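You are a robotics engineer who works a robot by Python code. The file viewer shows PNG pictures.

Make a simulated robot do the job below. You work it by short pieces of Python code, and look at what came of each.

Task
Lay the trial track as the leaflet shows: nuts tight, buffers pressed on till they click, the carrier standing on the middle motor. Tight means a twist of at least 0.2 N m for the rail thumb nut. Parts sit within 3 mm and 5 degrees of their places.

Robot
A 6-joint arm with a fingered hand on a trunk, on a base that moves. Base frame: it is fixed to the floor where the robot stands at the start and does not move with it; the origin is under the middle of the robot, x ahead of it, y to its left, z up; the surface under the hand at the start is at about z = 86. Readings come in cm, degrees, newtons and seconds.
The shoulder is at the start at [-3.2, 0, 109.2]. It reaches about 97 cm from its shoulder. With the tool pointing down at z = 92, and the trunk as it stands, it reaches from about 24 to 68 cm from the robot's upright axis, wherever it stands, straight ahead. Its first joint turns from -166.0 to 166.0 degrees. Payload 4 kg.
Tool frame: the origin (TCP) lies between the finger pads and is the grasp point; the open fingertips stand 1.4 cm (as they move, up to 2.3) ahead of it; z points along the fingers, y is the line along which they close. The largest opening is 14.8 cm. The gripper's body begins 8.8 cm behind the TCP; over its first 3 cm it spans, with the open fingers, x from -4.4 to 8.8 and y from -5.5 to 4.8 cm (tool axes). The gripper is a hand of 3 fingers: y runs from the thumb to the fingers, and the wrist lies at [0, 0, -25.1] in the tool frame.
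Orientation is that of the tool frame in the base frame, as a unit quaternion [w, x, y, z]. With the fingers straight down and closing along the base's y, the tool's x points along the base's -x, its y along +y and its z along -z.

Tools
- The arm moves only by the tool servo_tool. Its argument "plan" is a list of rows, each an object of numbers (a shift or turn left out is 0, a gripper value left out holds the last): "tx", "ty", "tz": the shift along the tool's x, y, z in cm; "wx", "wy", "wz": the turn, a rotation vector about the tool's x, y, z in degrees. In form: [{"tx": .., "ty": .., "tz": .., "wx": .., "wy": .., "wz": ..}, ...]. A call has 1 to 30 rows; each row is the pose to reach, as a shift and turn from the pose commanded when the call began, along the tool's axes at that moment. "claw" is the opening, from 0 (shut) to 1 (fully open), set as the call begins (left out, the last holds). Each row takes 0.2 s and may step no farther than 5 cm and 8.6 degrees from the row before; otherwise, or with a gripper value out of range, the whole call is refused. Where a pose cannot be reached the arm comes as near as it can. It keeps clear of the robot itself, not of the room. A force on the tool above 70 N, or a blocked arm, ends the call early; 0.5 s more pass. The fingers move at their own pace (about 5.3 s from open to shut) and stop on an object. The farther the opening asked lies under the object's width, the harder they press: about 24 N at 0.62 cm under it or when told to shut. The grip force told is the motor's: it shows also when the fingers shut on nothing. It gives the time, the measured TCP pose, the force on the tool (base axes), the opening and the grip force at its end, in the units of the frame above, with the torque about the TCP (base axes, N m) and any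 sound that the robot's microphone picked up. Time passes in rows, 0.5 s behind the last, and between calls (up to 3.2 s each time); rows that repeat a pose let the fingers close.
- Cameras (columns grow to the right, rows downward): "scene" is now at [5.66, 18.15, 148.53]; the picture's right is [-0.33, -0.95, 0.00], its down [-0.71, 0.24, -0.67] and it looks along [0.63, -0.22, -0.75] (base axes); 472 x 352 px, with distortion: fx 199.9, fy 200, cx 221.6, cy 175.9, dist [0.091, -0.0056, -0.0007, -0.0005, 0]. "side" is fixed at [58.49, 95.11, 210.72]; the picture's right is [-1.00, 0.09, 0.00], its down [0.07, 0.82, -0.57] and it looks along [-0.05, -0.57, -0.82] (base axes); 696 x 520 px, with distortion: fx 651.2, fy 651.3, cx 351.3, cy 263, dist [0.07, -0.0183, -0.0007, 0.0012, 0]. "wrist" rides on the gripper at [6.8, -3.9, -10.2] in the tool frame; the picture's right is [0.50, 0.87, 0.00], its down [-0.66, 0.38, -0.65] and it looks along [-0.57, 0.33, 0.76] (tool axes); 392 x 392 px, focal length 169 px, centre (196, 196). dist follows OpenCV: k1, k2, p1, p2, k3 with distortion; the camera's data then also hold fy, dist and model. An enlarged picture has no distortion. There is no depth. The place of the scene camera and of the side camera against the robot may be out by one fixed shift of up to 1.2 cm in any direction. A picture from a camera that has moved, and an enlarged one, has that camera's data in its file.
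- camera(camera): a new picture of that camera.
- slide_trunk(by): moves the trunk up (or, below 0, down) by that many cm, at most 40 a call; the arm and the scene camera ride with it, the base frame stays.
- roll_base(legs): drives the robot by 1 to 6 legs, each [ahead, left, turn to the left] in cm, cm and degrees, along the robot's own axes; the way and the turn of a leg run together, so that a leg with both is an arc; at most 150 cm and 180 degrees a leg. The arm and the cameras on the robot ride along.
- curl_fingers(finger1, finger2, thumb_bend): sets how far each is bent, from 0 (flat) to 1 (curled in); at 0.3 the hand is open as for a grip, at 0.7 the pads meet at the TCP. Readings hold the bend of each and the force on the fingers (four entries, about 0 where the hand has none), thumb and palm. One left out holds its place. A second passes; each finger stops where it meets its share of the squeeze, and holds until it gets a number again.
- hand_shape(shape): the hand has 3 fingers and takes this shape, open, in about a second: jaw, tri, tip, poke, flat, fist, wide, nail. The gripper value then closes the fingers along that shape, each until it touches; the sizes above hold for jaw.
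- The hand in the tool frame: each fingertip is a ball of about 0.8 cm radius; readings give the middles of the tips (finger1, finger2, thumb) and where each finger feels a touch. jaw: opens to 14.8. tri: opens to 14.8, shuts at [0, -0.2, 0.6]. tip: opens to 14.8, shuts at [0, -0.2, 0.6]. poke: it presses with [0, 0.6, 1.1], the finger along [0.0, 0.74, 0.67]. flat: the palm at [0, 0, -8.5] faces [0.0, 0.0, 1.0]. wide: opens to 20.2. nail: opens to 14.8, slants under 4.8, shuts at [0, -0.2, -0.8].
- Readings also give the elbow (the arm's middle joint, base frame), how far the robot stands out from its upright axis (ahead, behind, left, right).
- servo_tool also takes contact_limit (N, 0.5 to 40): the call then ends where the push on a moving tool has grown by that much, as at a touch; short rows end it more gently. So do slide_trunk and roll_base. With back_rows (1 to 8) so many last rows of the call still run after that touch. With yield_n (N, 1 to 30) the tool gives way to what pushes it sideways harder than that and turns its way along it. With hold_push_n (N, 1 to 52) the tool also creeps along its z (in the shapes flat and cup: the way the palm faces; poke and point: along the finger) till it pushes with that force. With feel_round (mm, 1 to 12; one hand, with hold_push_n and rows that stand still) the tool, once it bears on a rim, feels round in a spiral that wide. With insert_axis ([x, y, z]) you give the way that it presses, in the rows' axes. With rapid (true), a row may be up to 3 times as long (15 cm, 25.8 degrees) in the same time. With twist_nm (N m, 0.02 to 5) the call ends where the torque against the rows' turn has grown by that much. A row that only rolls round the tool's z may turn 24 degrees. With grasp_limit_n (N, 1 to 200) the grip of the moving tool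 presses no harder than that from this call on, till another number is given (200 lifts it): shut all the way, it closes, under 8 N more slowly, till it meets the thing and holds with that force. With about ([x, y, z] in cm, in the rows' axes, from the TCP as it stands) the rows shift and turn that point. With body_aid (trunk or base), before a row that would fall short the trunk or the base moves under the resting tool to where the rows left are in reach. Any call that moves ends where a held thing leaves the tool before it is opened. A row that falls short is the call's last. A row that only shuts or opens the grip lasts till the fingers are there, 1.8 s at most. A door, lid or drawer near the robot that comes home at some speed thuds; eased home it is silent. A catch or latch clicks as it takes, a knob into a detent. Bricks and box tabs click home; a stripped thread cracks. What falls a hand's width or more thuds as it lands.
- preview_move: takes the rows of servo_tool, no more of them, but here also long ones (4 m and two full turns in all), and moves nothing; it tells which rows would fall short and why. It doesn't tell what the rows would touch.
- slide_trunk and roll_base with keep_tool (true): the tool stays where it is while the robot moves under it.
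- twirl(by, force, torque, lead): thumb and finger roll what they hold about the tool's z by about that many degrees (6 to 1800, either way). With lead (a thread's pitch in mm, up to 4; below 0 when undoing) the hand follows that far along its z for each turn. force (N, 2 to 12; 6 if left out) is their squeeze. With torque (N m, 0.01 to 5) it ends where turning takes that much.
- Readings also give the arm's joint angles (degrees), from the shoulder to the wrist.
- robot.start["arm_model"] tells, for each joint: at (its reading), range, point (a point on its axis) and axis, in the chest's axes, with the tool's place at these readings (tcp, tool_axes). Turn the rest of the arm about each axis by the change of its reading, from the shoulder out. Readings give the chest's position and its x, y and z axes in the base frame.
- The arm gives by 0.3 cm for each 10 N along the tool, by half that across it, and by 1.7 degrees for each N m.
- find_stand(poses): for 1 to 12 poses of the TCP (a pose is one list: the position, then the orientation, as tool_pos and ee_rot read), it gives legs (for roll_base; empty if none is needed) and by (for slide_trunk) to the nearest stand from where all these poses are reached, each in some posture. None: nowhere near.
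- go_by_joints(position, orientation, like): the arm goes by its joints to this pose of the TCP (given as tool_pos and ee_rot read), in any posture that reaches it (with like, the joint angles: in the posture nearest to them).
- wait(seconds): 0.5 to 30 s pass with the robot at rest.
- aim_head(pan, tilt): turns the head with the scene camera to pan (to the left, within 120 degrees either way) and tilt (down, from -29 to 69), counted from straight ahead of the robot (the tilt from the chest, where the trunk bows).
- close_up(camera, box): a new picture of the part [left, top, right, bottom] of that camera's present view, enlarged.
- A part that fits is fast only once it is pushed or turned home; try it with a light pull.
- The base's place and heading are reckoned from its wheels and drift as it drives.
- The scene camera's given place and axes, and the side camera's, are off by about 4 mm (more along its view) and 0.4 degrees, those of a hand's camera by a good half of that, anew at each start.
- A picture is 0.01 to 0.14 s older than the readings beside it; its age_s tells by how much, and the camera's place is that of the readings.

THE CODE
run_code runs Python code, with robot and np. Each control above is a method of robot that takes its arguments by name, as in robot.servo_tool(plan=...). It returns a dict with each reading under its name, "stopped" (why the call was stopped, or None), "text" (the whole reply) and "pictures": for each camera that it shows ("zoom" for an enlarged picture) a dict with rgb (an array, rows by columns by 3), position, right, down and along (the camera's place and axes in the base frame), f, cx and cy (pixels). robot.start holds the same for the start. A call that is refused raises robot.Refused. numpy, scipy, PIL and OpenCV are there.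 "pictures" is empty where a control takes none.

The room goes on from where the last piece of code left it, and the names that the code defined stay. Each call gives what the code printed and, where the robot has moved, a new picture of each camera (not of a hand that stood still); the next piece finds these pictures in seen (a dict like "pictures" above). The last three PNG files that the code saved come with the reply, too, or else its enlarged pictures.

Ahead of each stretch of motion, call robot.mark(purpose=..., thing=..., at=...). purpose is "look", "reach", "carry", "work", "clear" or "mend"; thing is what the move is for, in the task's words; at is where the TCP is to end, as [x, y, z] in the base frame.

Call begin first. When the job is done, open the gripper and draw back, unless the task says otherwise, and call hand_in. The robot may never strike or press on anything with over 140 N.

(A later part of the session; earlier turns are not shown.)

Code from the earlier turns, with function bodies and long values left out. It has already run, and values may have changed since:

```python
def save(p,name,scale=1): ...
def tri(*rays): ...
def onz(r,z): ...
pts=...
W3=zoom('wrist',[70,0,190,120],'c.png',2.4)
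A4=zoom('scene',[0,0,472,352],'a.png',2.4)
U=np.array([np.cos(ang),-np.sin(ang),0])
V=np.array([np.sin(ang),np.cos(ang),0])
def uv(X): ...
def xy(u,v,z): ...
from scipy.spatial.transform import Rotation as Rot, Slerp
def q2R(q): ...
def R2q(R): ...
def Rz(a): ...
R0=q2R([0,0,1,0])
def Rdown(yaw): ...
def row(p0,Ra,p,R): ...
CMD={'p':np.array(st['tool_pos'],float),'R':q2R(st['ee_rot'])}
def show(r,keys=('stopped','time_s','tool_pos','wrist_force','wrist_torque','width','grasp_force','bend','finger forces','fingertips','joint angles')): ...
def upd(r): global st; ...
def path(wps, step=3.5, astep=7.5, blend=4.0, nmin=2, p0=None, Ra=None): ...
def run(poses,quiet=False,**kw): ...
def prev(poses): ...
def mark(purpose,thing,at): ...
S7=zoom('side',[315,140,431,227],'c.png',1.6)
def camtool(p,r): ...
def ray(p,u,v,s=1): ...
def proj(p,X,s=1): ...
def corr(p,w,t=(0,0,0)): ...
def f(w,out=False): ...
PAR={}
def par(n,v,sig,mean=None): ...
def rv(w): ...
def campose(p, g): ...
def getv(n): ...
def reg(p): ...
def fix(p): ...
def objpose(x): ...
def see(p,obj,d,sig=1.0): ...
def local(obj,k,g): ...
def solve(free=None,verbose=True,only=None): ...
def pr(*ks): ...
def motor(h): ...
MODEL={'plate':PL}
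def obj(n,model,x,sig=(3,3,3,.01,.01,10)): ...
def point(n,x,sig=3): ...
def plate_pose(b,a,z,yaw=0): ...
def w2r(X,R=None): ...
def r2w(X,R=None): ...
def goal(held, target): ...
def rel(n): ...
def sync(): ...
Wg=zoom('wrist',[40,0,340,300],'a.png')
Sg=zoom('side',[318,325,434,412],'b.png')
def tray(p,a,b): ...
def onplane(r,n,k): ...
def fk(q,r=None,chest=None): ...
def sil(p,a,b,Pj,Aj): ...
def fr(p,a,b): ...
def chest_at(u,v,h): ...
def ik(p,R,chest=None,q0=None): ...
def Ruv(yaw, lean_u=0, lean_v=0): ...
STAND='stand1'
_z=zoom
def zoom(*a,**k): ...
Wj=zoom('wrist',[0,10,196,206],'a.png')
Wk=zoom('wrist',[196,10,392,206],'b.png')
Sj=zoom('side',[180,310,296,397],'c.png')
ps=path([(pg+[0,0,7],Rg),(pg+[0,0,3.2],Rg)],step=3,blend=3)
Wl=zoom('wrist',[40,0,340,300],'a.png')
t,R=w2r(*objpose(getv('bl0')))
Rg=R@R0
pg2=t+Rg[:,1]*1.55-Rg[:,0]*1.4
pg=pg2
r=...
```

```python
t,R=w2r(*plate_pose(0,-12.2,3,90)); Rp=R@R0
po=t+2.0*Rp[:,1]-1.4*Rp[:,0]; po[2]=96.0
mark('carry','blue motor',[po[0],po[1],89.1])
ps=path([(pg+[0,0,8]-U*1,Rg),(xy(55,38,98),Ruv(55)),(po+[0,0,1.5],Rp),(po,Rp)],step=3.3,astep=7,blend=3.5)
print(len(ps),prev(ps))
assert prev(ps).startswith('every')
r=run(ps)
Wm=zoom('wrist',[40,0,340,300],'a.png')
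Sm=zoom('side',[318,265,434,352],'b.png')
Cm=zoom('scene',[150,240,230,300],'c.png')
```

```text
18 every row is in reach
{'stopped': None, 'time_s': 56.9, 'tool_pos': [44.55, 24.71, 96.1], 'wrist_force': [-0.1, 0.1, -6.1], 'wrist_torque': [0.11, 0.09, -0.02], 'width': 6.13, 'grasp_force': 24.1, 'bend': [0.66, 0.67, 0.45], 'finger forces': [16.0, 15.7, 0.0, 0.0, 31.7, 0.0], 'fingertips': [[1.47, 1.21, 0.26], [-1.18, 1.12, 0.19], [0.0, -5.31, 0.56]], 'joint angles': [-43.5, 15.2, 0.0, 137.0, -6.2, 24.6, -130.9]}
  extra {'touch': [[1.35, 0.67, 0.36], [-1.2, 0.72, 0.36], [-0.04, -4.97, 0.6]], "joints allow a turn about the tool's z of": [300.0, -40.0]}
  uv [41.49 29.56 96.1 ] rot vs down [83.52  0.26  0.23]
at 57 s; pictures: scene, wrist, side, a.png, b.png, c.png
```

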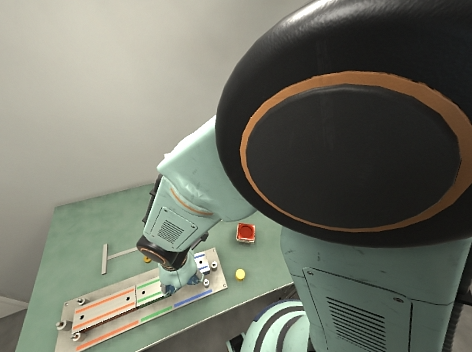

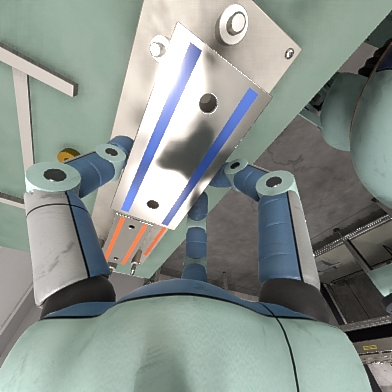

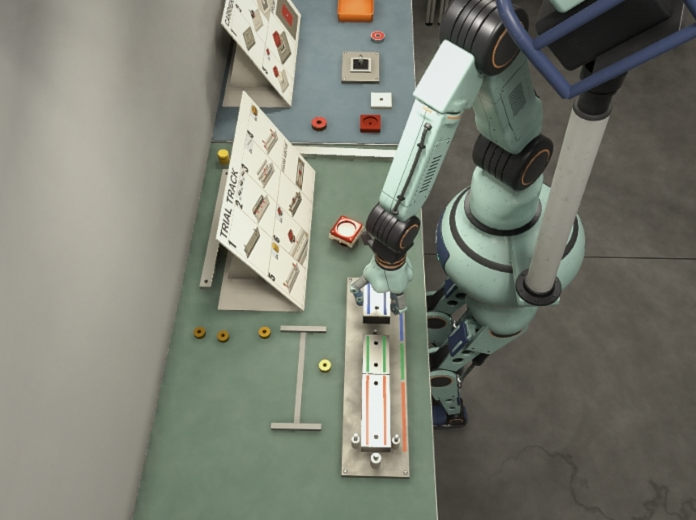

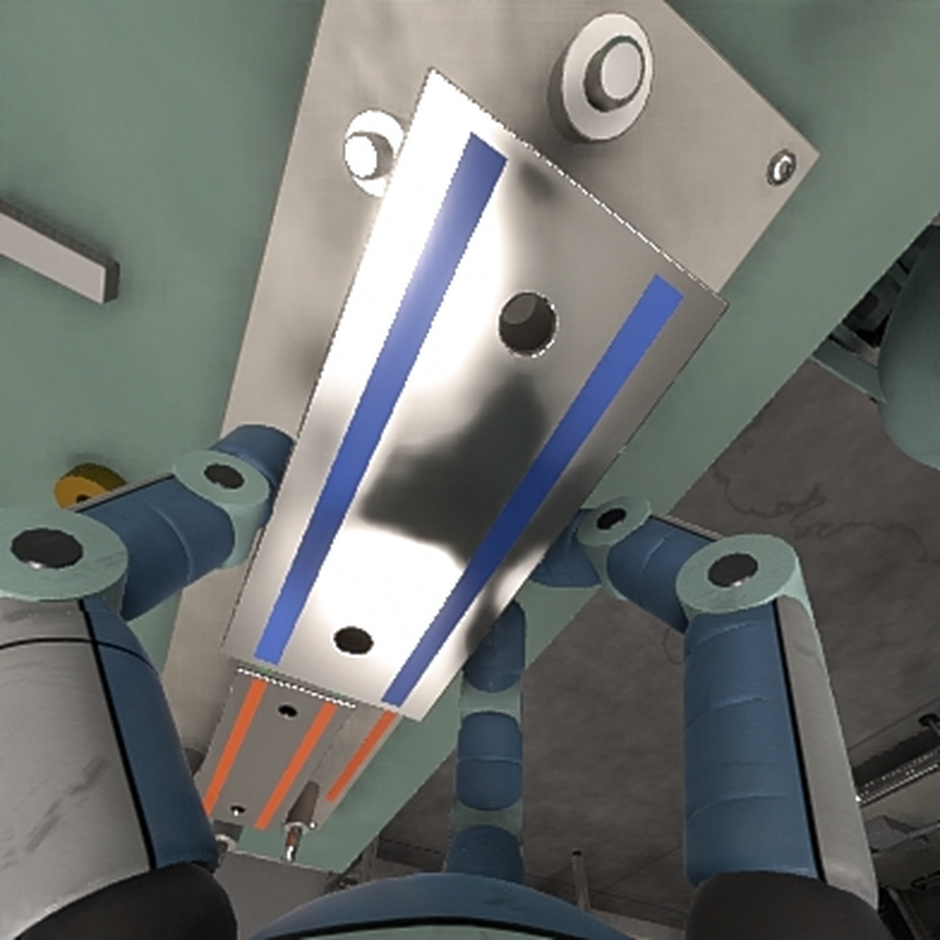

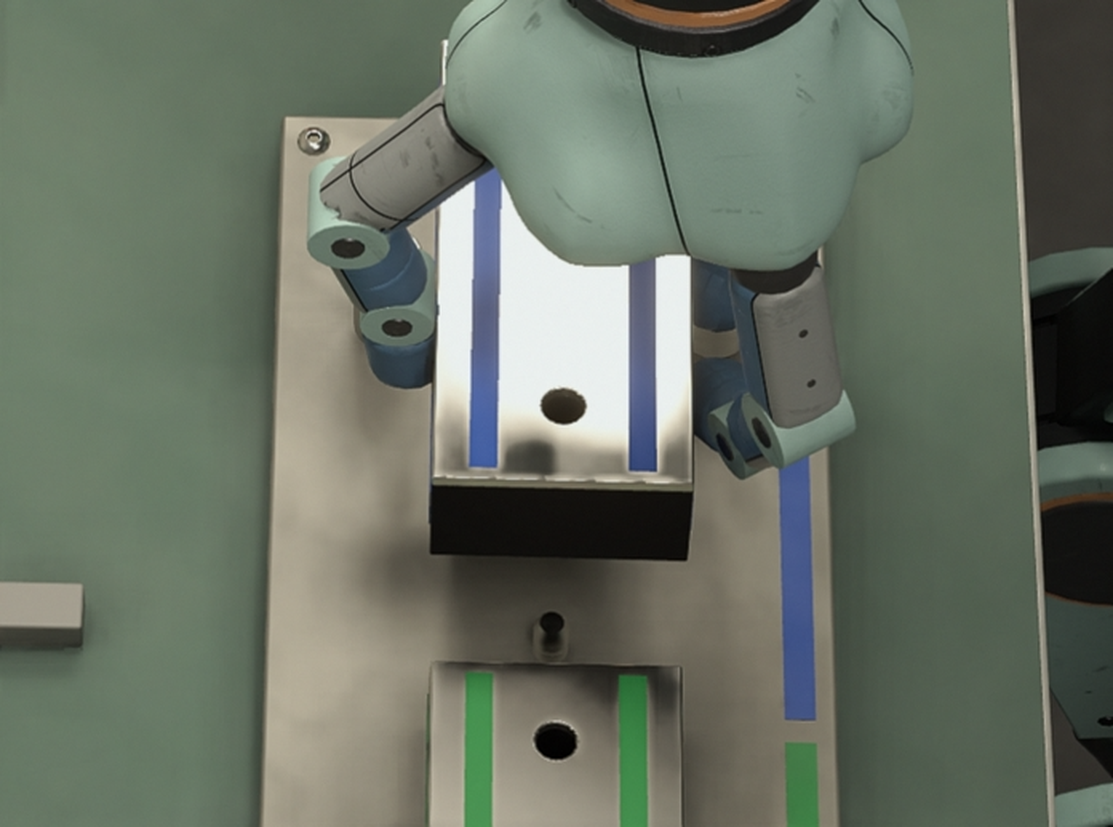

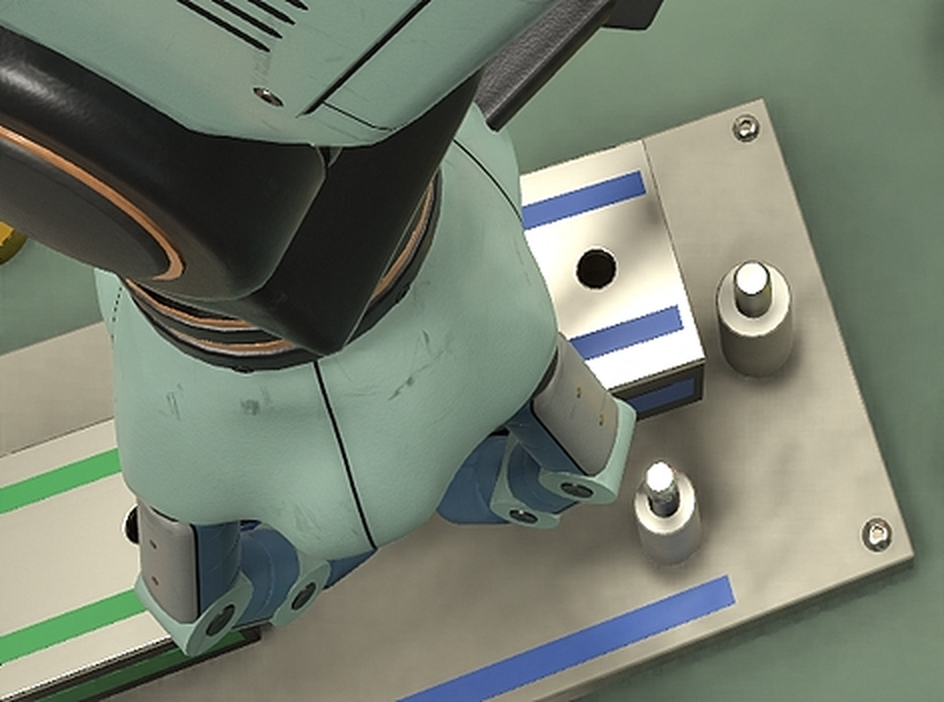

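```python
par('sv1',np.zeros(6),[.3]*3+[.3]*3); Cm['view']='sv1'
obj('bl1',motor(4),[43.5,28.3,96.5,8,0,90],[3,3,3,20,20,10])
see(Wm,'bl1',{'h1':(353,640),'h2':(527,324),'c1':(431,67),'c2':(727,304),'c3':(419,722),'s1':(473,132),'s2':(508,159),'s3':(657,275),'s4':(684,295),'s5':(254,657),'s6':(277,665),'s7':(380,701),'s8':(399,708)})
see(Wm,'plate',{'bR':(621,68),'sfR':(361,158),'cnR':(819,156),'wnR':(783,167),'oLi':(324,798),'oLo':(334,801)})
see(Wm,'or3',{'h2':(287,711),'h1':(237,810)})
see(Sm,'bl1',{'h1':(563,405),'s5':(469,466),'s6':(497,467),'s7':(629,470),'s8':(657,471)},1.5)
see(Sm,'gr2',{'h2':(555,740),'s1':(466,673),'s2':(493,673),'s3':(619,675),'s4':(646,675)},1.5)
see(Cm,'bl1',{'h2':(596,269),'s1':(640,170),'s2':(646,192),'s3':(678,305),'s4':(684,329),'c1':(642,140),'c2':(705,358)})
see(Cm,'plate',{'bR':(751,275),'snR':(658,474),'cfR':(763,99),'cnR':(914,555),'wfR':(746,127),'wnR':(877,534),'blRi':(728,575),'blRo':(735,602)})
solve(free=['stand1','sv1',Wj['view'],Wl['view'],Wm['view'],'bl1','gr2','wrist']); pr('stand1','sv1',Wm['view'],'wrist'); print(rel('bl1'),rel('gr2'))
gp,gR=goal('bl1',plate_pose(-0.02,-12.04,3.0,90)); print(uv(gp),Rot.from_matrix(gR@R0.T).as_euler('zxy',degrees=True),ik(gp,gR))
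for k in ('snR','sfR','bR'):
    X=w2r(plate_pose(*local('plate',k,getv))[0]); print(k,gR.T@(X-gp),gR.T@(X-[0,0,2.2]-gp))
```

```text
rms 0.7228131762141815 n 109
  big wrist view11 plate bR [-1.24  3.78]
stand1 [-0.11  0.17  0.12] +- [0.04 0.04 0.09]
sv1 [-0.16  0.06 -0.11  0.19 -0.03 -0.03] +- [0.14 0.14 0.12 0.11 0.12 0.12]
view11 [ 0.02  0.01 -0.02  0.02 -0.09  0.07] +- [0.03 0.03 0.03 0.07 0.08 0.06]
wrist [  7.14  -3.73 -10.16  -0.18  -0.11   0.19] +- [0.04 0.03 0.03 0.09 0.08 0.09]
[ -0.01 -12.36   9.79   4.28   0.22  89.45] [-0.04 -1.55  3.   -0.    0.   90.07]
[41.6  29.8  89.09] [84.   -4.28  0.23] (array([ -45.61,   28.3 ,    0.  ,  134.78,  -20.62,   17.91, -115.11]), np.float64(1.1025701560689279e-09))
snR [ 6.25  1.88 -2.31] [ 6.08  1.89 -0.11]
sfR [ 6.31 -5.82 -2.27] [ 6.15 -5.81 -0.08]
bR [ 9.84 -1.94 -1.86] [ 9.68 -1.93  0.34]
at 57 s; pictures: none, as the robot has not moved
```

```python
mark('carry','blue motor',gp)
sl=Slerp([0,1],Rot.from_matrix([CMD['R'],gR]))
ps=[(gp+[0,0,z]-V*d,sl(s).as_matrix()) for z,d,s in ((6.5,.22,.35),(5.9,.2,.75),(5.2,.2,1),(4.4,.2,1),(3.7,.2,1),(3.1,.2,1),(2.4,.17,1),(1.8,.05,1),(1.45,0,1),(1.15,0,1),(0.85,0,1),(0.55,0,1),(0.3,0,1),(0.1,0,1),(-0.1,0,1),(-0.25,0,1),(-0.25,0,1))]
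print(prev(ps)); assert prev(ps).startswith('every')
r=run(ps,contact_limit=8); print(gp)
Wn=zoom('wrist',[40,0,340,300],'a.png')
Sn=zoom('side',[318,275,434,362],'b.png')
Cn=zoom('scene',[150,250,230,310],'c.png')
```

```text
every row is in reach
{'stopped': "stopped in row 17: the force on the tool changed by as much as was asked; the commanded pose now lies on the row's line, as far along as the tool got", 'time_s': 61.4, 'tool_pos': [44.63, 24.88, 89.17], 'wrist_force': [-0.5, -0.1, -5.0], 'wrist_torque': [0.09, 0.13, 0.04], 'width': 6.13, 'grasp_force': 23.9, 'bend': [0.66, 0.67, 0.45], 'finger forces': [15.9, 15.8, 0.0, 0.0, 31.6, 0.0], 'fingertips': [[1.47, 1.21, 0.26], [-1.18, 1.12, 0.19], [0.0, -5.31, 0.56]], 'joint angles': [-45.8, 28.1, 0.0, 134.8, -19.9, 18.1, -115.7]}
  extra {'touch': [[1.4, 0.66, 0.32], [-1.08, 0.72, 0.32], [-0.03, -4.81, 0.6]], "joints allow a turn about the tool's z of": [290.0, -60.0], 'stopped in row 17': "the force on the tool changed by as much as was asked; the commanded pose now lies on the row's line, as far along as the tool got"}
  uv [41.55 29.74 89.17] rot vs down [84.06 -4.04  0.37]
[44.69 24.94 89.09]
at 61 s; pictures: scene, wrist, side, a.png, b.png, c.png
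```

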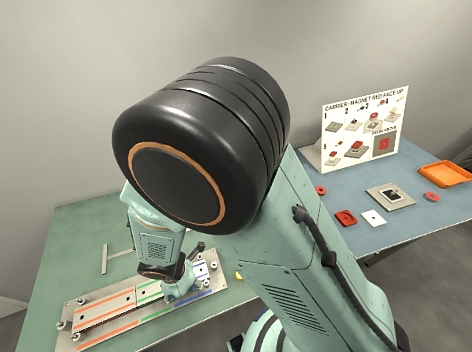

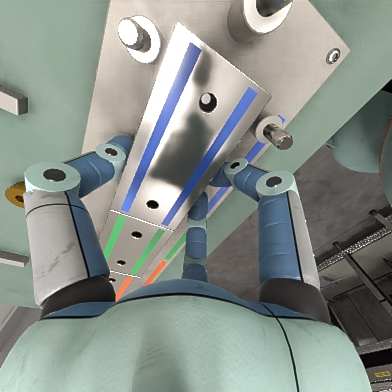

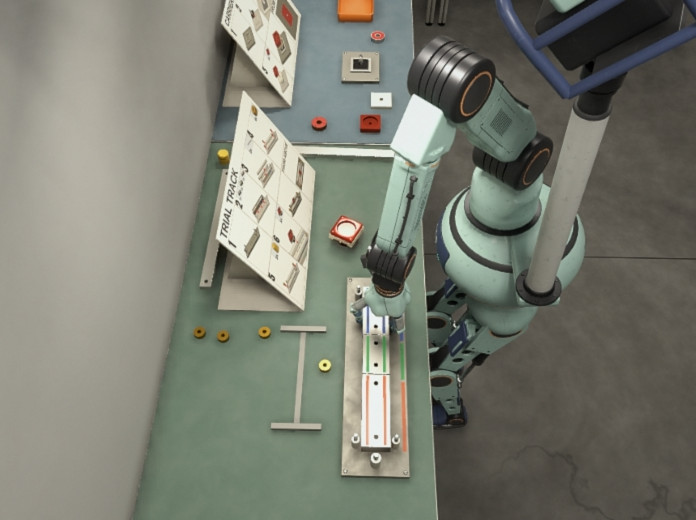

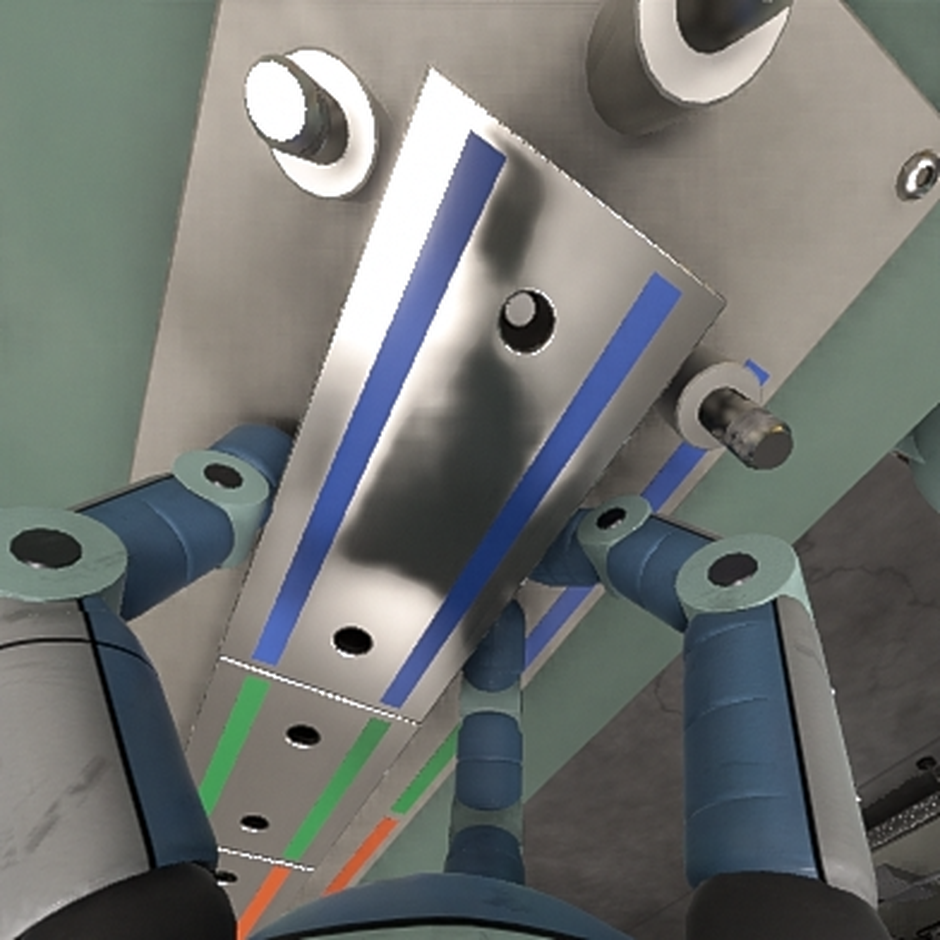

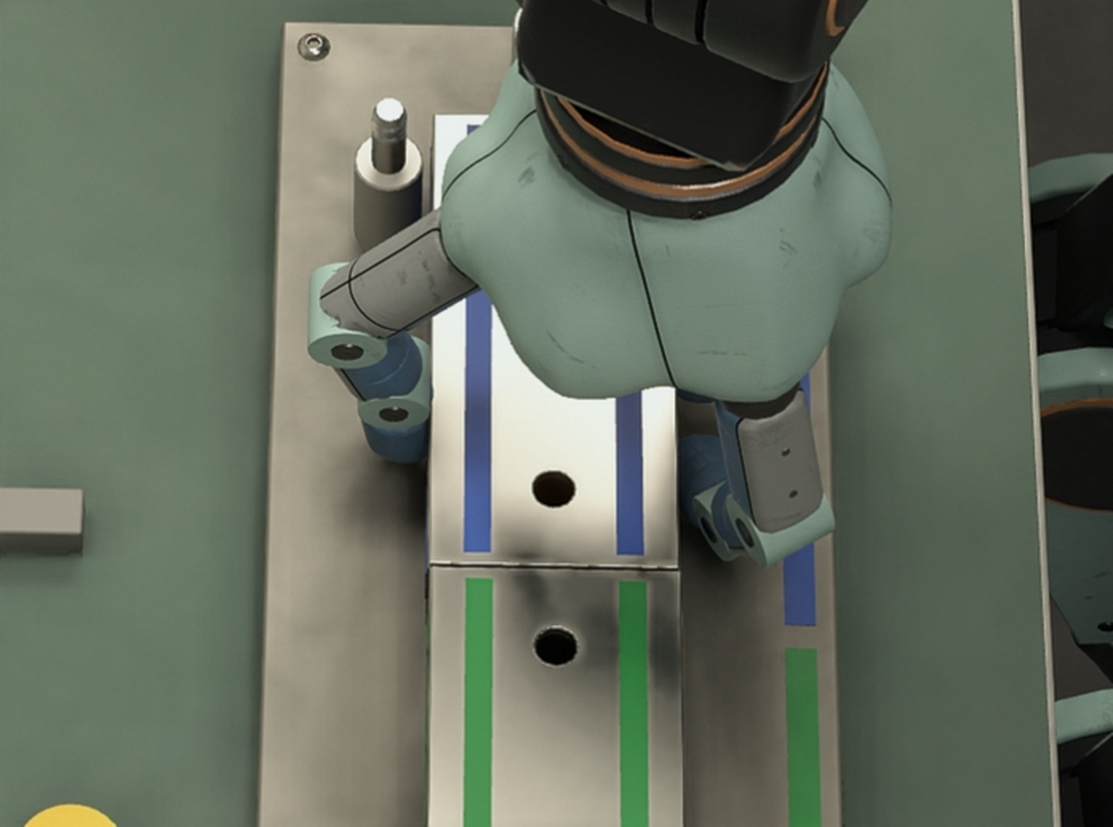

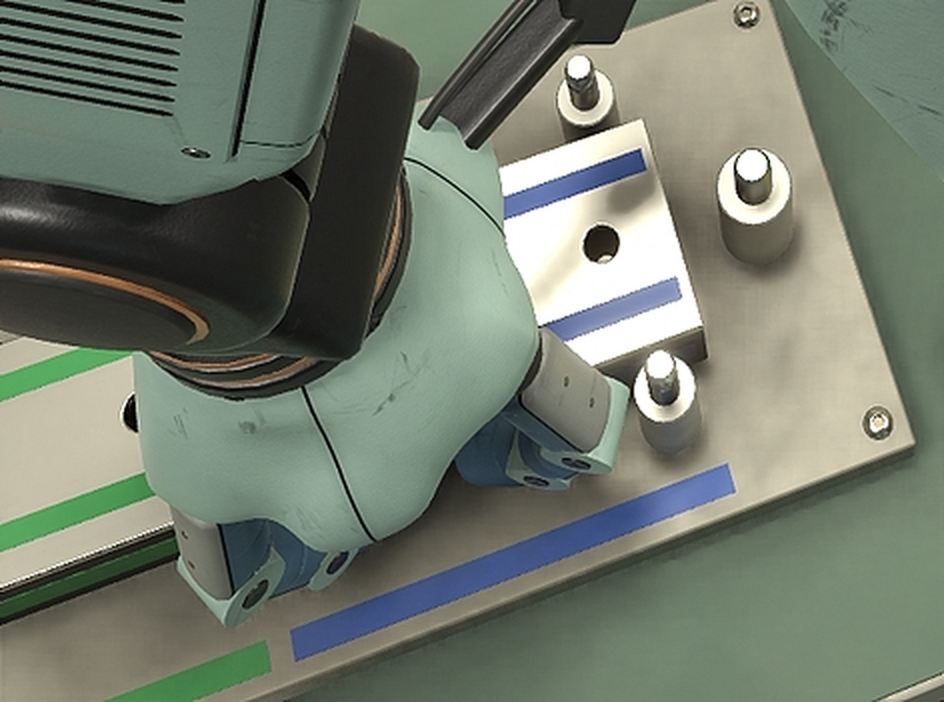

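```python
mark('clear','blue motor',CMD['p']+[0,0,8])
r=upd(robot.curl_fingers(finger1=0.555,finger2=0.555,thumb_bend=0.39)); show(r); sync()
Wo=zoom('wrist',[40,0,340,300],'a.png')
Co=zoom('scene',[150,250,230,310],'c.png')
print('rail1',[uv(onz(fr(W3,a,b),86.85)) for a,b in [(488,86),(584,66),(432,0),(133,900),(243,935)]])
print([uv(onz(fr(S7,a,b),86.85)) for a,b in [(798,130),(848,99),(848,166),(0,64),(0,131)]])
print([uv(onz(fr(A4,a,b),86.85)) for a,b in [(689,340)]])
print('shoulder',uv(tri(fr(Wn,321,122),fr(Sn,389,162))[0]))
```

```text
{'stopped': None, 'time_s': 62.6, 'tool_pos': [44.6, 24.88, 89.12], 'wrist_force': [0.0, 1.0, 0.2], 'wrist_torque': [0.02, 0.03, -0.01], 'width': 7.4, 'grasp_force': 0.1, 'bend': [0.55, 0.55, 0.42], 'finger forces': [0.0, 0.0, 0.0, 0.0, 0.0, 0.1], 'fingertips': [[3.12, 1.76, 0.52], [-3.14, 1.77, 0.54], [-0.03, -6.51, 0.57]], 'joint angles': [-46.0, 28.2, 0.0, 134.8, -20.8, 18.0, -114.5]}
  extra {'mean force': [-0.12, 0.12, -0.89]}
  uv [41.52 29.73 89.12] rot vs down [83.99 -4.37  0.23]
rail1 [array([ 37.6 , -21.28,  86.85]), array([ 36.27, -19.9 ,  86.85]), array([ 37.18, -22.55,  86.85]), array([ 57.09, -23.17,  86.85]), array([ 56.28, -20.56,  86.85])]
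[array([ 37.63, -21.26,  86.85]), array([ 36.22, -22.48,  86.85]), array([ 36.28, -19.92,  86.85]), array([ 59.82, -23.23,  86.85]), array([ 59.67, -20.65,  86.85])]
[array([ 70.9 , -22.42,  86.85])]
shoulder [47.42 23.71 89.47]
at 63 s; pictures: scene, wrist, side, a.png, c.png
```

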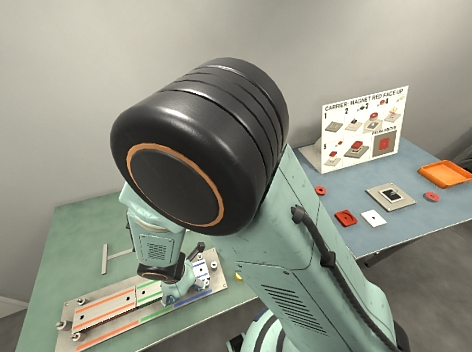

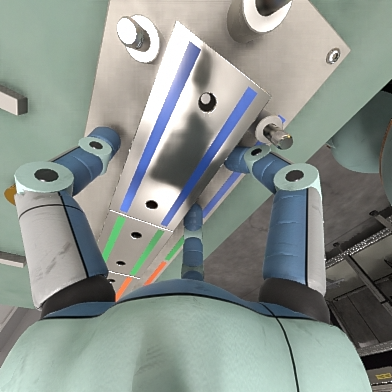

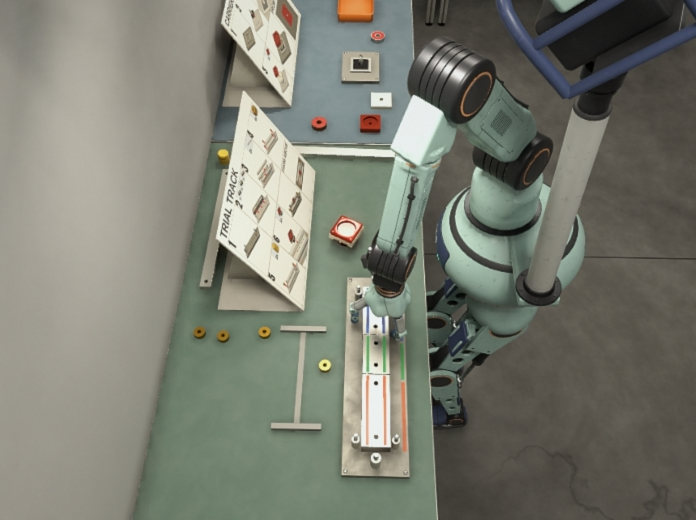

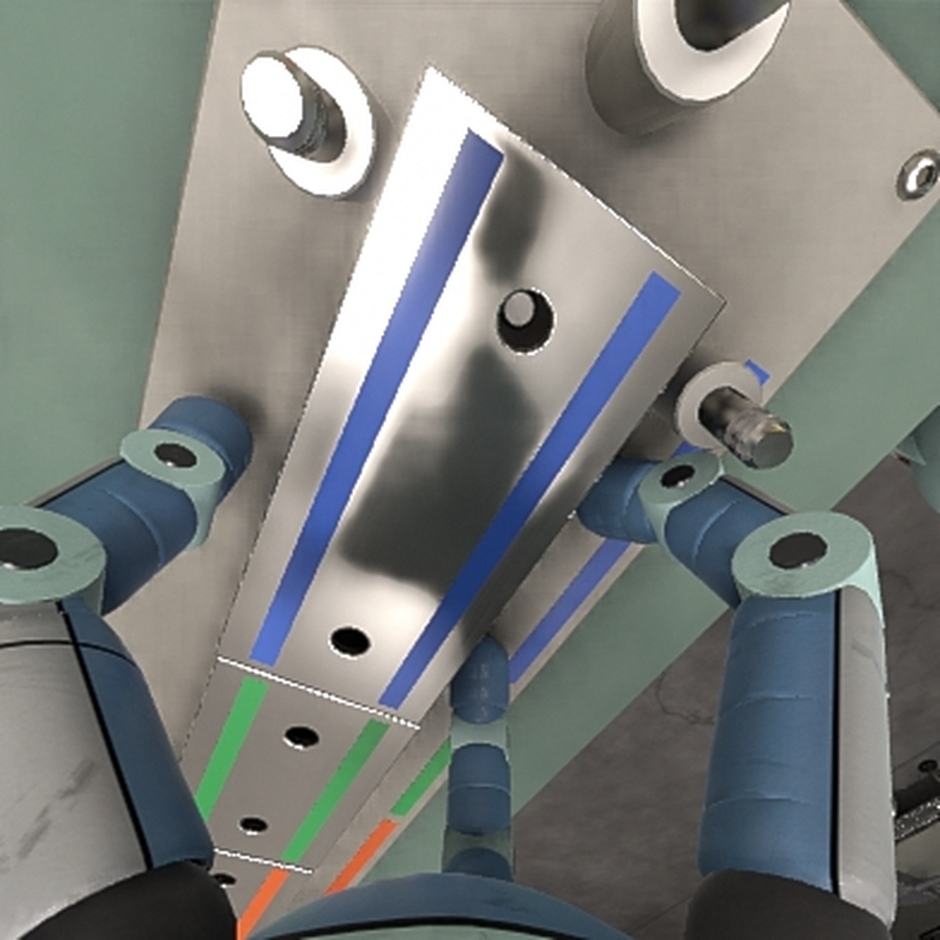

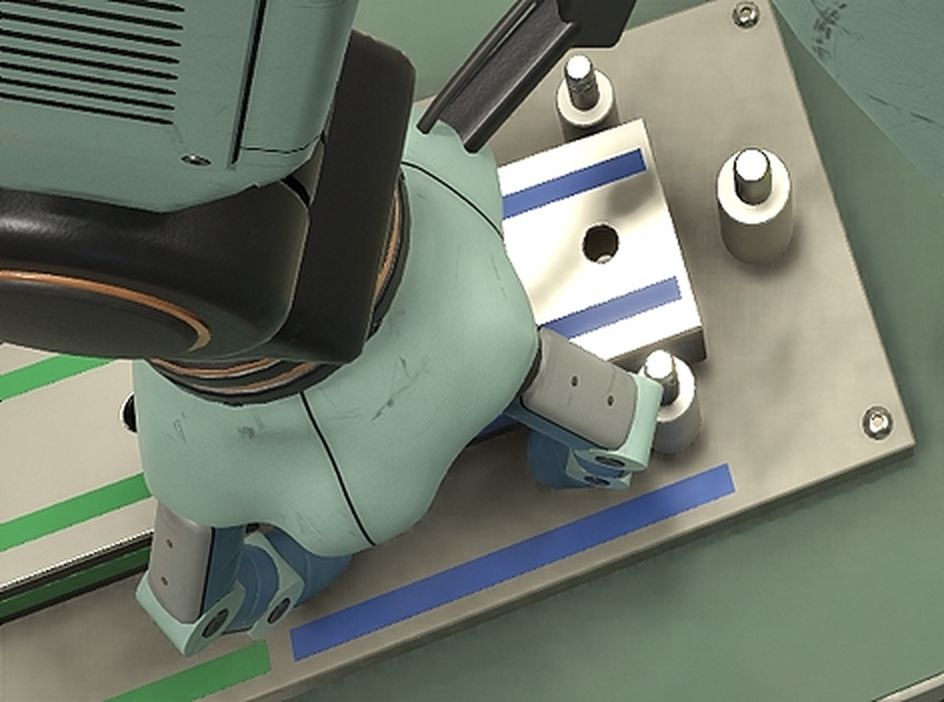

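```python
par('rd',[16.6,1.38,1.29,1.3],[.03,.1,.05,.2])
def railm():
    M={'h1':lambda g:np.array([g('rd')[0],0,0]),'h2':lambda g:np.array([-g('rd')[0],0,0])}
    for k,sx,sy in [('c1',-1,-1),('c2',-1,1),('c3',1,1),('c4',1,-1)]:
        M[k]=lambda g,sx=sx,sy=sy:np.array([sx*(g('rd')[0]+g('rd')[1]),sy*g('rd')[2],0])
        M[k+'b']=lambda g,sx=sx,sy=sy:np.array([sx*(g('rd')[0]+g('rd')[1]),sy*g('rd')[2],-g('rd')[3]])
    return M
obj('ra0',railm(),[54.2,-21.79,86.85,0,0,-1.8])
t,R=w2r(*objpose(getv('ra0'))); Rg=R@R0
pg=t+Rg[:,1]*0.25; pg[2]=87.0
p1=CMD['p'].copy()
ps=path([(p1+[0,0,3.2]-U*0.35+V*0.2,CMD['R']),(p1+[0,0,9]+U*1,Ruv(88)),(pg+[0,0,10],Rg),(pg+[0,0,3.0],Rg)],step=3.8,blend=4)
print(len(ps),prev(ps)); print(np.array([uv(p) for p,_ in ps])[:6])
assert prev(ps).startswith('every')
mark('reach','first rail',pg)
r=run(ps[:2],quiet=True) if False else None
r=run(ps)
sync()
Wp=zoom('wrist',[40,0,340,300],'a.png')
Cp=zoom('scene',[270,160,370,235],'b.png')
Sp=zoom('side',[318,275,434,362],'c.png')
```

```text
21 every row is in reach
[[41.38 29.81 90.43]
 [41.43 29.89 93.35]
 [42.23 29.55 96.63]
 [43.04 27.41 98.04]
 [43.84 23.91 97.99]
 [44.65 20.38 97.92]]
{'stopped': None, 'time_s': 67.1, 'tool_pos': [51.4, -27.54, 89.75], 'wrist_force': [1.1, -0.1, 0.8], 'wrist_torque': [-0.01, -0.03, 0.01], 'width': 7.39, 'grasp_force': 0.1, 'bend': [0.55, 0.55, 0.42], 'finger forces': [0.0, 0.0, 0.0, 0.0, 0.0, 0.1], 'fingertips': [[3.12, 1.76, 0.52], [-3.02, 1.81, 0.55], [-0.03, -6.51, 0.57]], 'joint angles': [37.5, 35.8, 0.0, 111.9, 5.6, 29.2, -130.3]}
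  extra {"joints allow a turn about the tool's z of": [300.0, -40.0]}
  uv [ 54.17 -21.59  89.75] rot vs down [-8.6   0.23 -0.02]
at 67 s; pictures: scene, wrist, side, a.png, b.png, c.png
```

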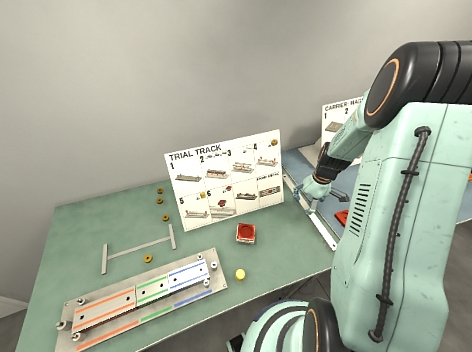

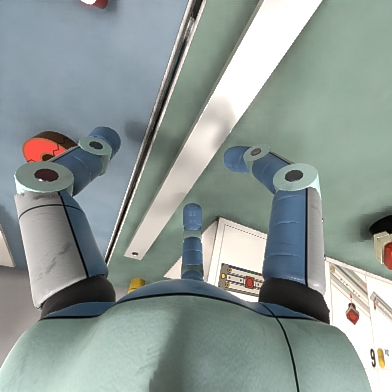

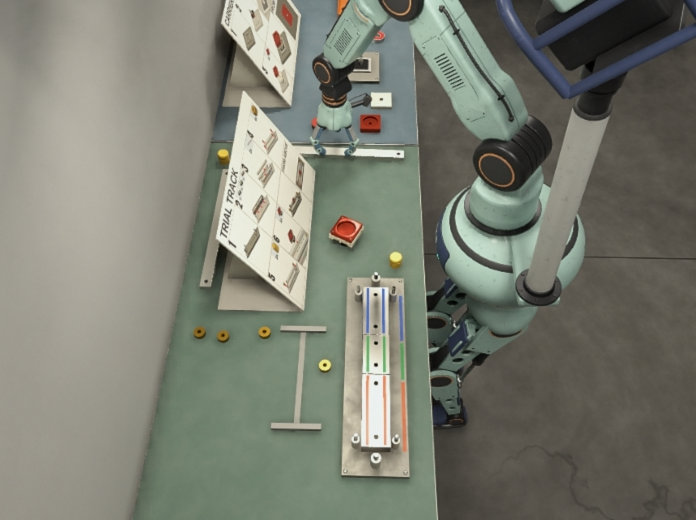

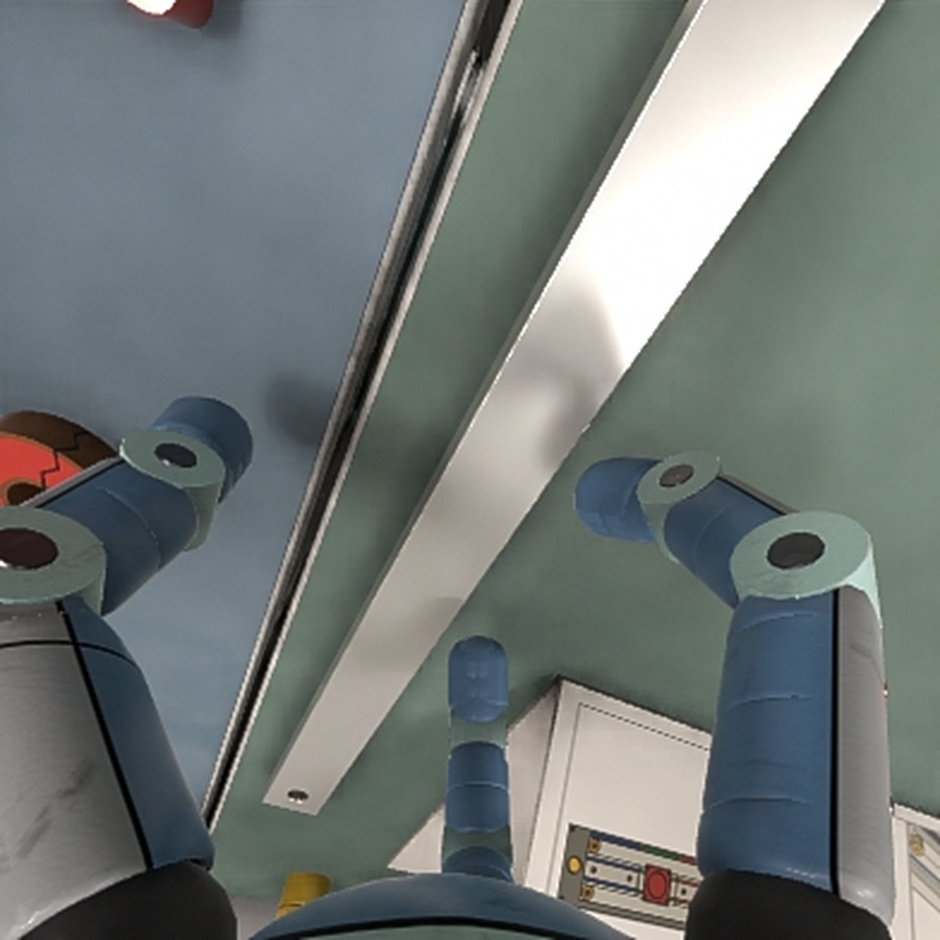

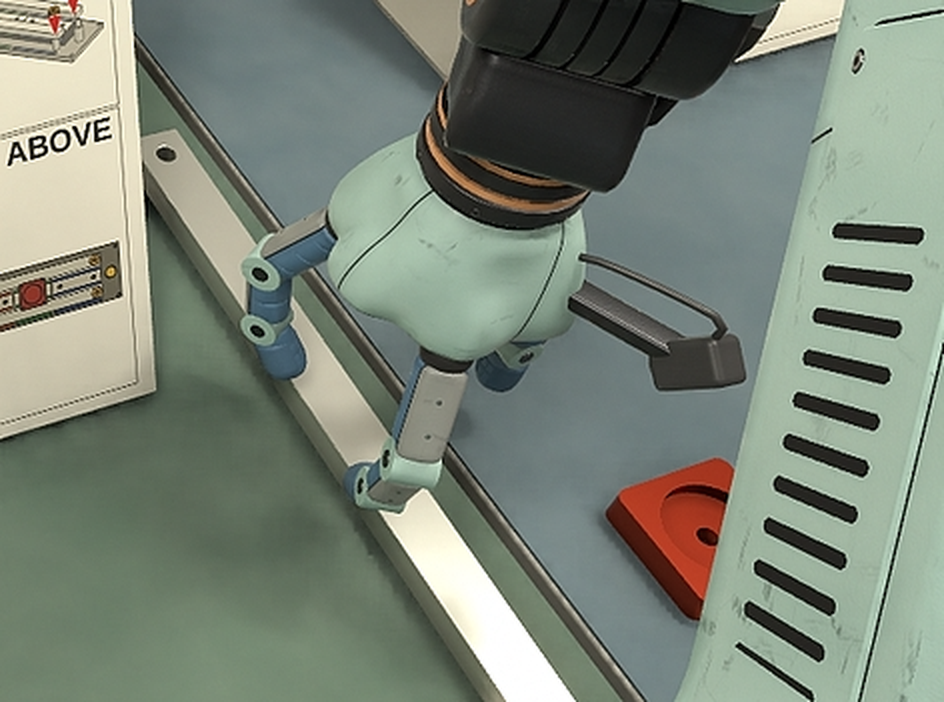

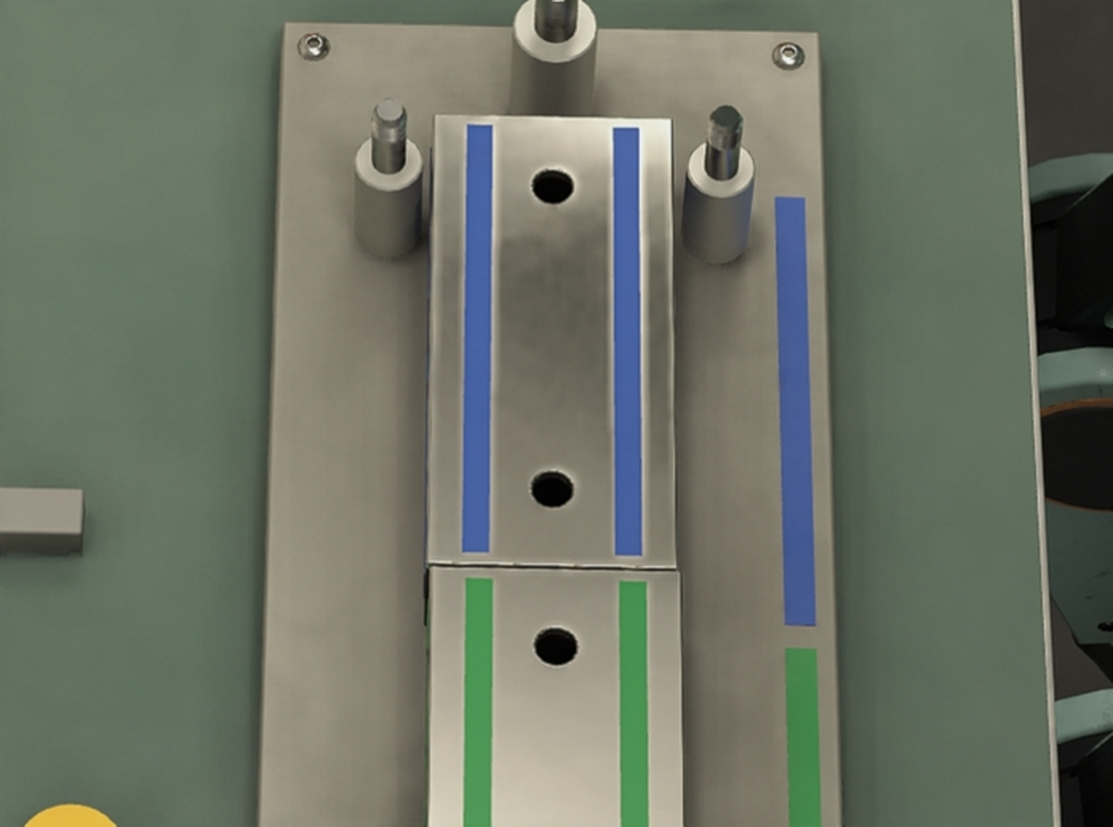

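```python
print([uv(onz(fr(Wp,a,b),86.85)) for a,b in [(704,0),(884,0),(297,796),(263,801),(317,815),(470,430),(590,428)]])
mark('reach','first rail',pg)
ps=[(np.r_[pg[:2],z],Rg) for z in (89.4,88.9,88.4,87.9,87.55,87.35,87.2,87.05,86.9,86.75,86.6,86.5)]
r=run(ps,claw=0.58,contact_limit=3,grasp_limit_n=14)
Wq=zoom('wrist',[40,0,340,300],'a.png')
Sq=zoom('side',[280,100,396,187],'b.png')
```

```text
[array([ 43.58, -22.65,  86.85]), array([ 42.21, -20.05,  86.85]), array([ 70.97, -22.29,  86.85]), array([ 72.14, -23.59,  86.85]), array([ 72.26, -20.98,  86.85]), array([ 51.72, -22.86,  86.85]), array([ 50.28, -20.22,  86.85])]
{'stopped': "stopped in row 7: the force on the tool changed by as much as was asked; the commanded pose now lies on the row's line, as far along as the tool got", 'time_s': 69.1, 'tool_pos': [51.52, -27.73, 87.55], 'wrist_force': [0.0, -0.4, 0.2], 'wrist_torque': [0.03, 0.04, -0.04], 'width': 8.61, 'grasp_force': 0.1, 'bend': [0.47, 0.47, 0.47], 'finger forces': [0.3, 0.0, 0.1, 0.0, 0.0, 0.1], 'fingertips': [[4.46, 2.59, 0.54], [-4.49, 2.61, 0.63], [0.04, -5.07, 0.58]], 'joint angles': [37.4, 38.8, 0.0, 111.3, 6.1, 26.8, -131.2]}
  extra {'touch': [[4.73, 2.32, 1.48], None, None], "joints allow a turn about the tool's z of": [300.0, -40.0], 'stopped in row 7': "the force on the tool changed by as much as was asked; the commanded pose now lies on the row's line, as far along as the tool got"}
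  uv [ 54.31 -21.77  87.55] rot vs down [-8.15  0.23 -0.02]
at 69 s; pictures: scene, wrist, side, a.png, b.png
```

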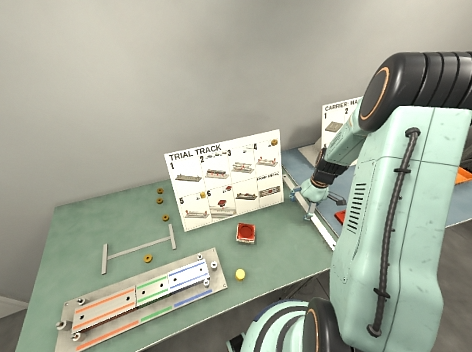

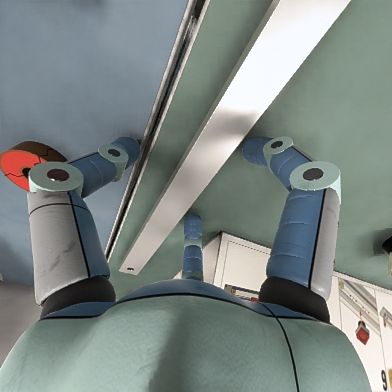

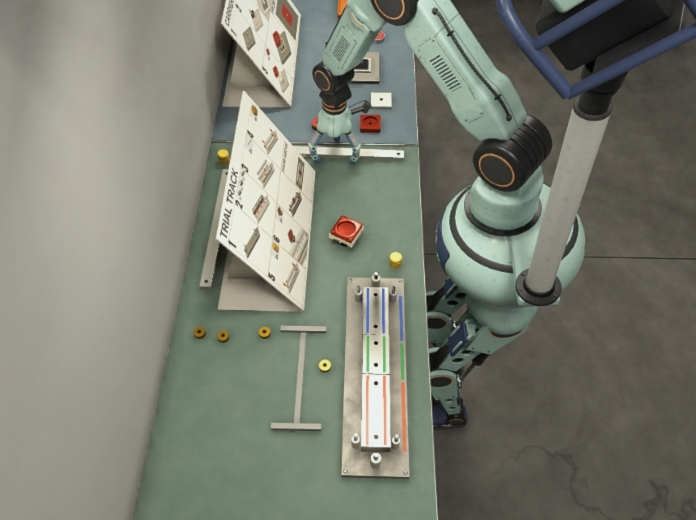

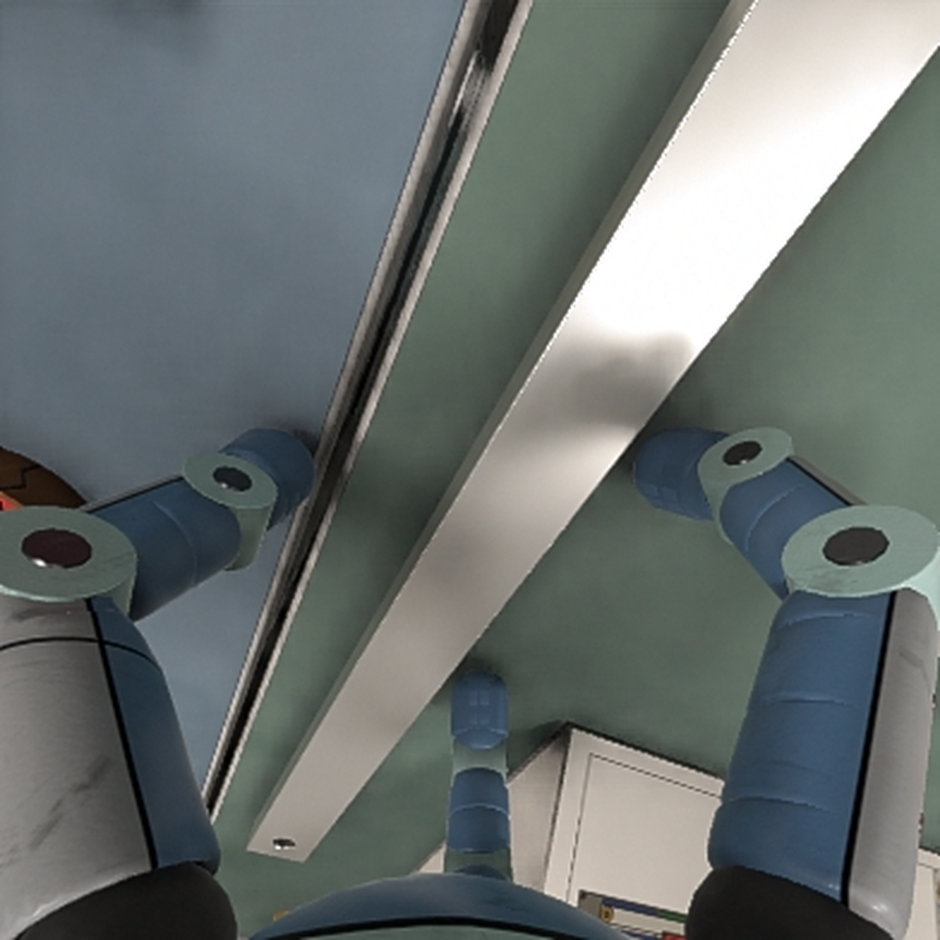

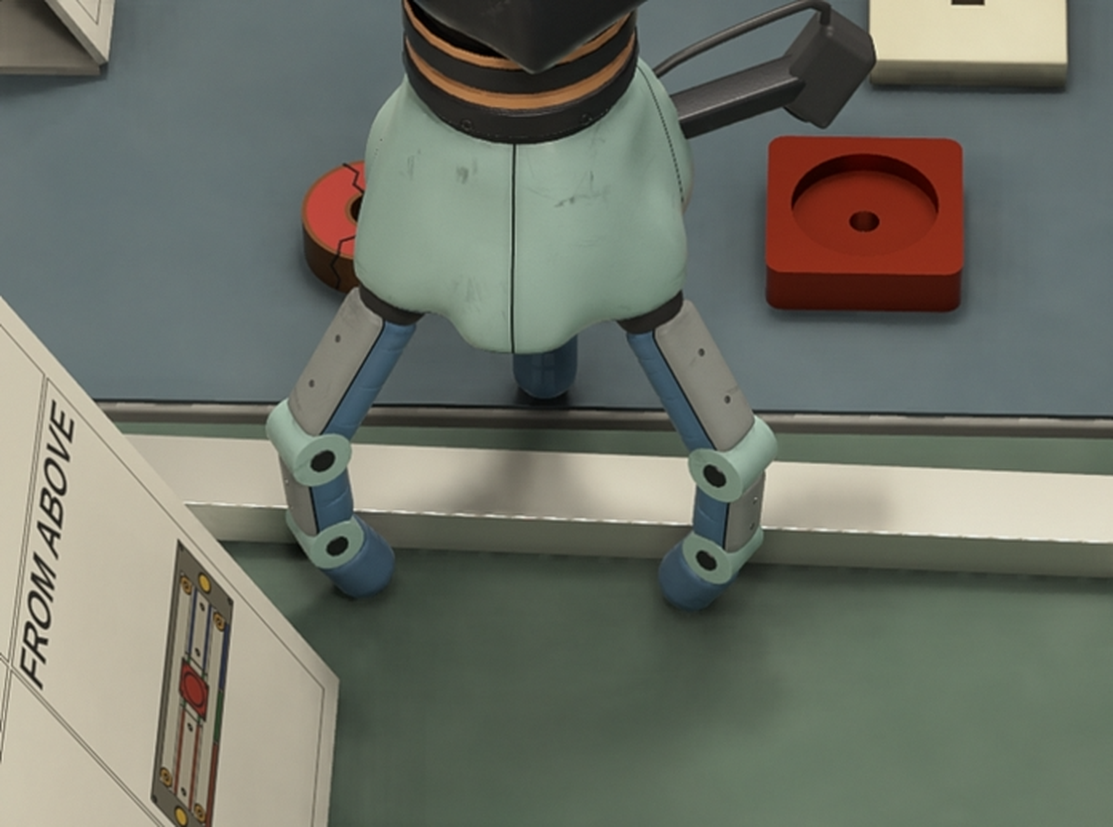

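```python
pg=np.r_[pg[:2],87.6]
mark('reach','first rail',pg)
r=run([(pg,Rg)]*2,claw=0.0,grasp_limit_n=14)
Wr=zoom('wrist',[40,0,340,300],'a.png')
Sr=zoom('side',[280,100,396,187],'b.png')
PAR['wrist'][1][2]=-9.72;PAR['wrist'][2][2]=0.02
for k in PAR:
    if k in MODEL or k in ('wrist','side','scene'): PAR[k][0][2]+=0.42
solve(); pr('wrist','side','scene','plate','or0','bl0','n1','n4','stand1','pd','mh')
```

```text
{'stopped': None, 'time_s': 70.0, 'tool_pos': [51.34, -27.78, 87.49], 'wrist_force': [0.1, 0.6, 0.7], 'wrist_torque': [0.0, 0.05, 0.0], 'width': 6.81, 'grasp_force': 0.1, 'bend': [0.51, 0.51, 0.52], 'finger forces': [0.4, 0.1, 0.0, 0.0, 0.1, 0.0], 'fingertips': [[3.72, 2.08, 0.59], [-3.68, 2.07, 0.64], [0.03, -4.09, 0.52]], 'joint angles': [37.4, 38.7, 0.0, 111.6, 6.1, 26.6, -131.3]}
  extra {'touch': [[3.84, 2.04, 1.5], None, None], "joints allow a turn about the tool's z of": [300.0, -40.0]}
  uv [ 54.14 -21.84  87.49] rot vs down [-8.15  0.22 -0.13]
rms 0.6986219474438858 n 433
  big wrist view7 plate bL [-3.29  3.66]
wrist [ 7.14 -3.72 -9.72 -0.19 -0.07  0.2 ] +- [0.03 0.03 0.02 0.06 0.06 0.05]
side [-0.22  0.01 -0.05 -0.08  0.08 -0.04] +- [0.15 0.1  0.11 0.05 0.06 0.05]
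scene [-0.54  0.05  0.15 -0.31  0.   -0.04] +- [0.08 0.08 0.07 0.07 0.06 0.04]
plate [43.47 40.48 86.27 -0.    0.    0.1 ] +- [0.03 0.03 0.03 0.01 0.01 0.05]
or0 [44.57 -3.09 88.09  0.   -0.   -0.61] +- [0.03 0.03 0.03 0.01 0.01 0.07]
bl0 [73.54 40.73 88.09  0.   -0.    0.58] +- [0.04 0.05 0.04 0.01 0.01 0.09]
n1 [81.61 32.98 86.35  0.   -0.    0.  ] +- [0.05 0.06 0.07 0.   0.   0.  ]
n4 [54.1  40.26 86.31  0.   -0.   -0.  ] +- [0.04 0.04 0.04 0.   0.   0.  ]
stand1 [-0.12  0.17  0.1 ] +- [0.04 0.04 0.07]
pd [ 3.84 16.58  5.17 20.2   5.01  1.17  6.42 22.41  5.31  6.01  0.05  0.16] +- [0.01 0.01 0.03 0.01 0.03 0.03 0.01 0.01 0.01 0.01 0.02 0.03]
mh [2.94] +- [0.03]
at 71 s; pictures: scene, wrist, side, a.png, b.png
```

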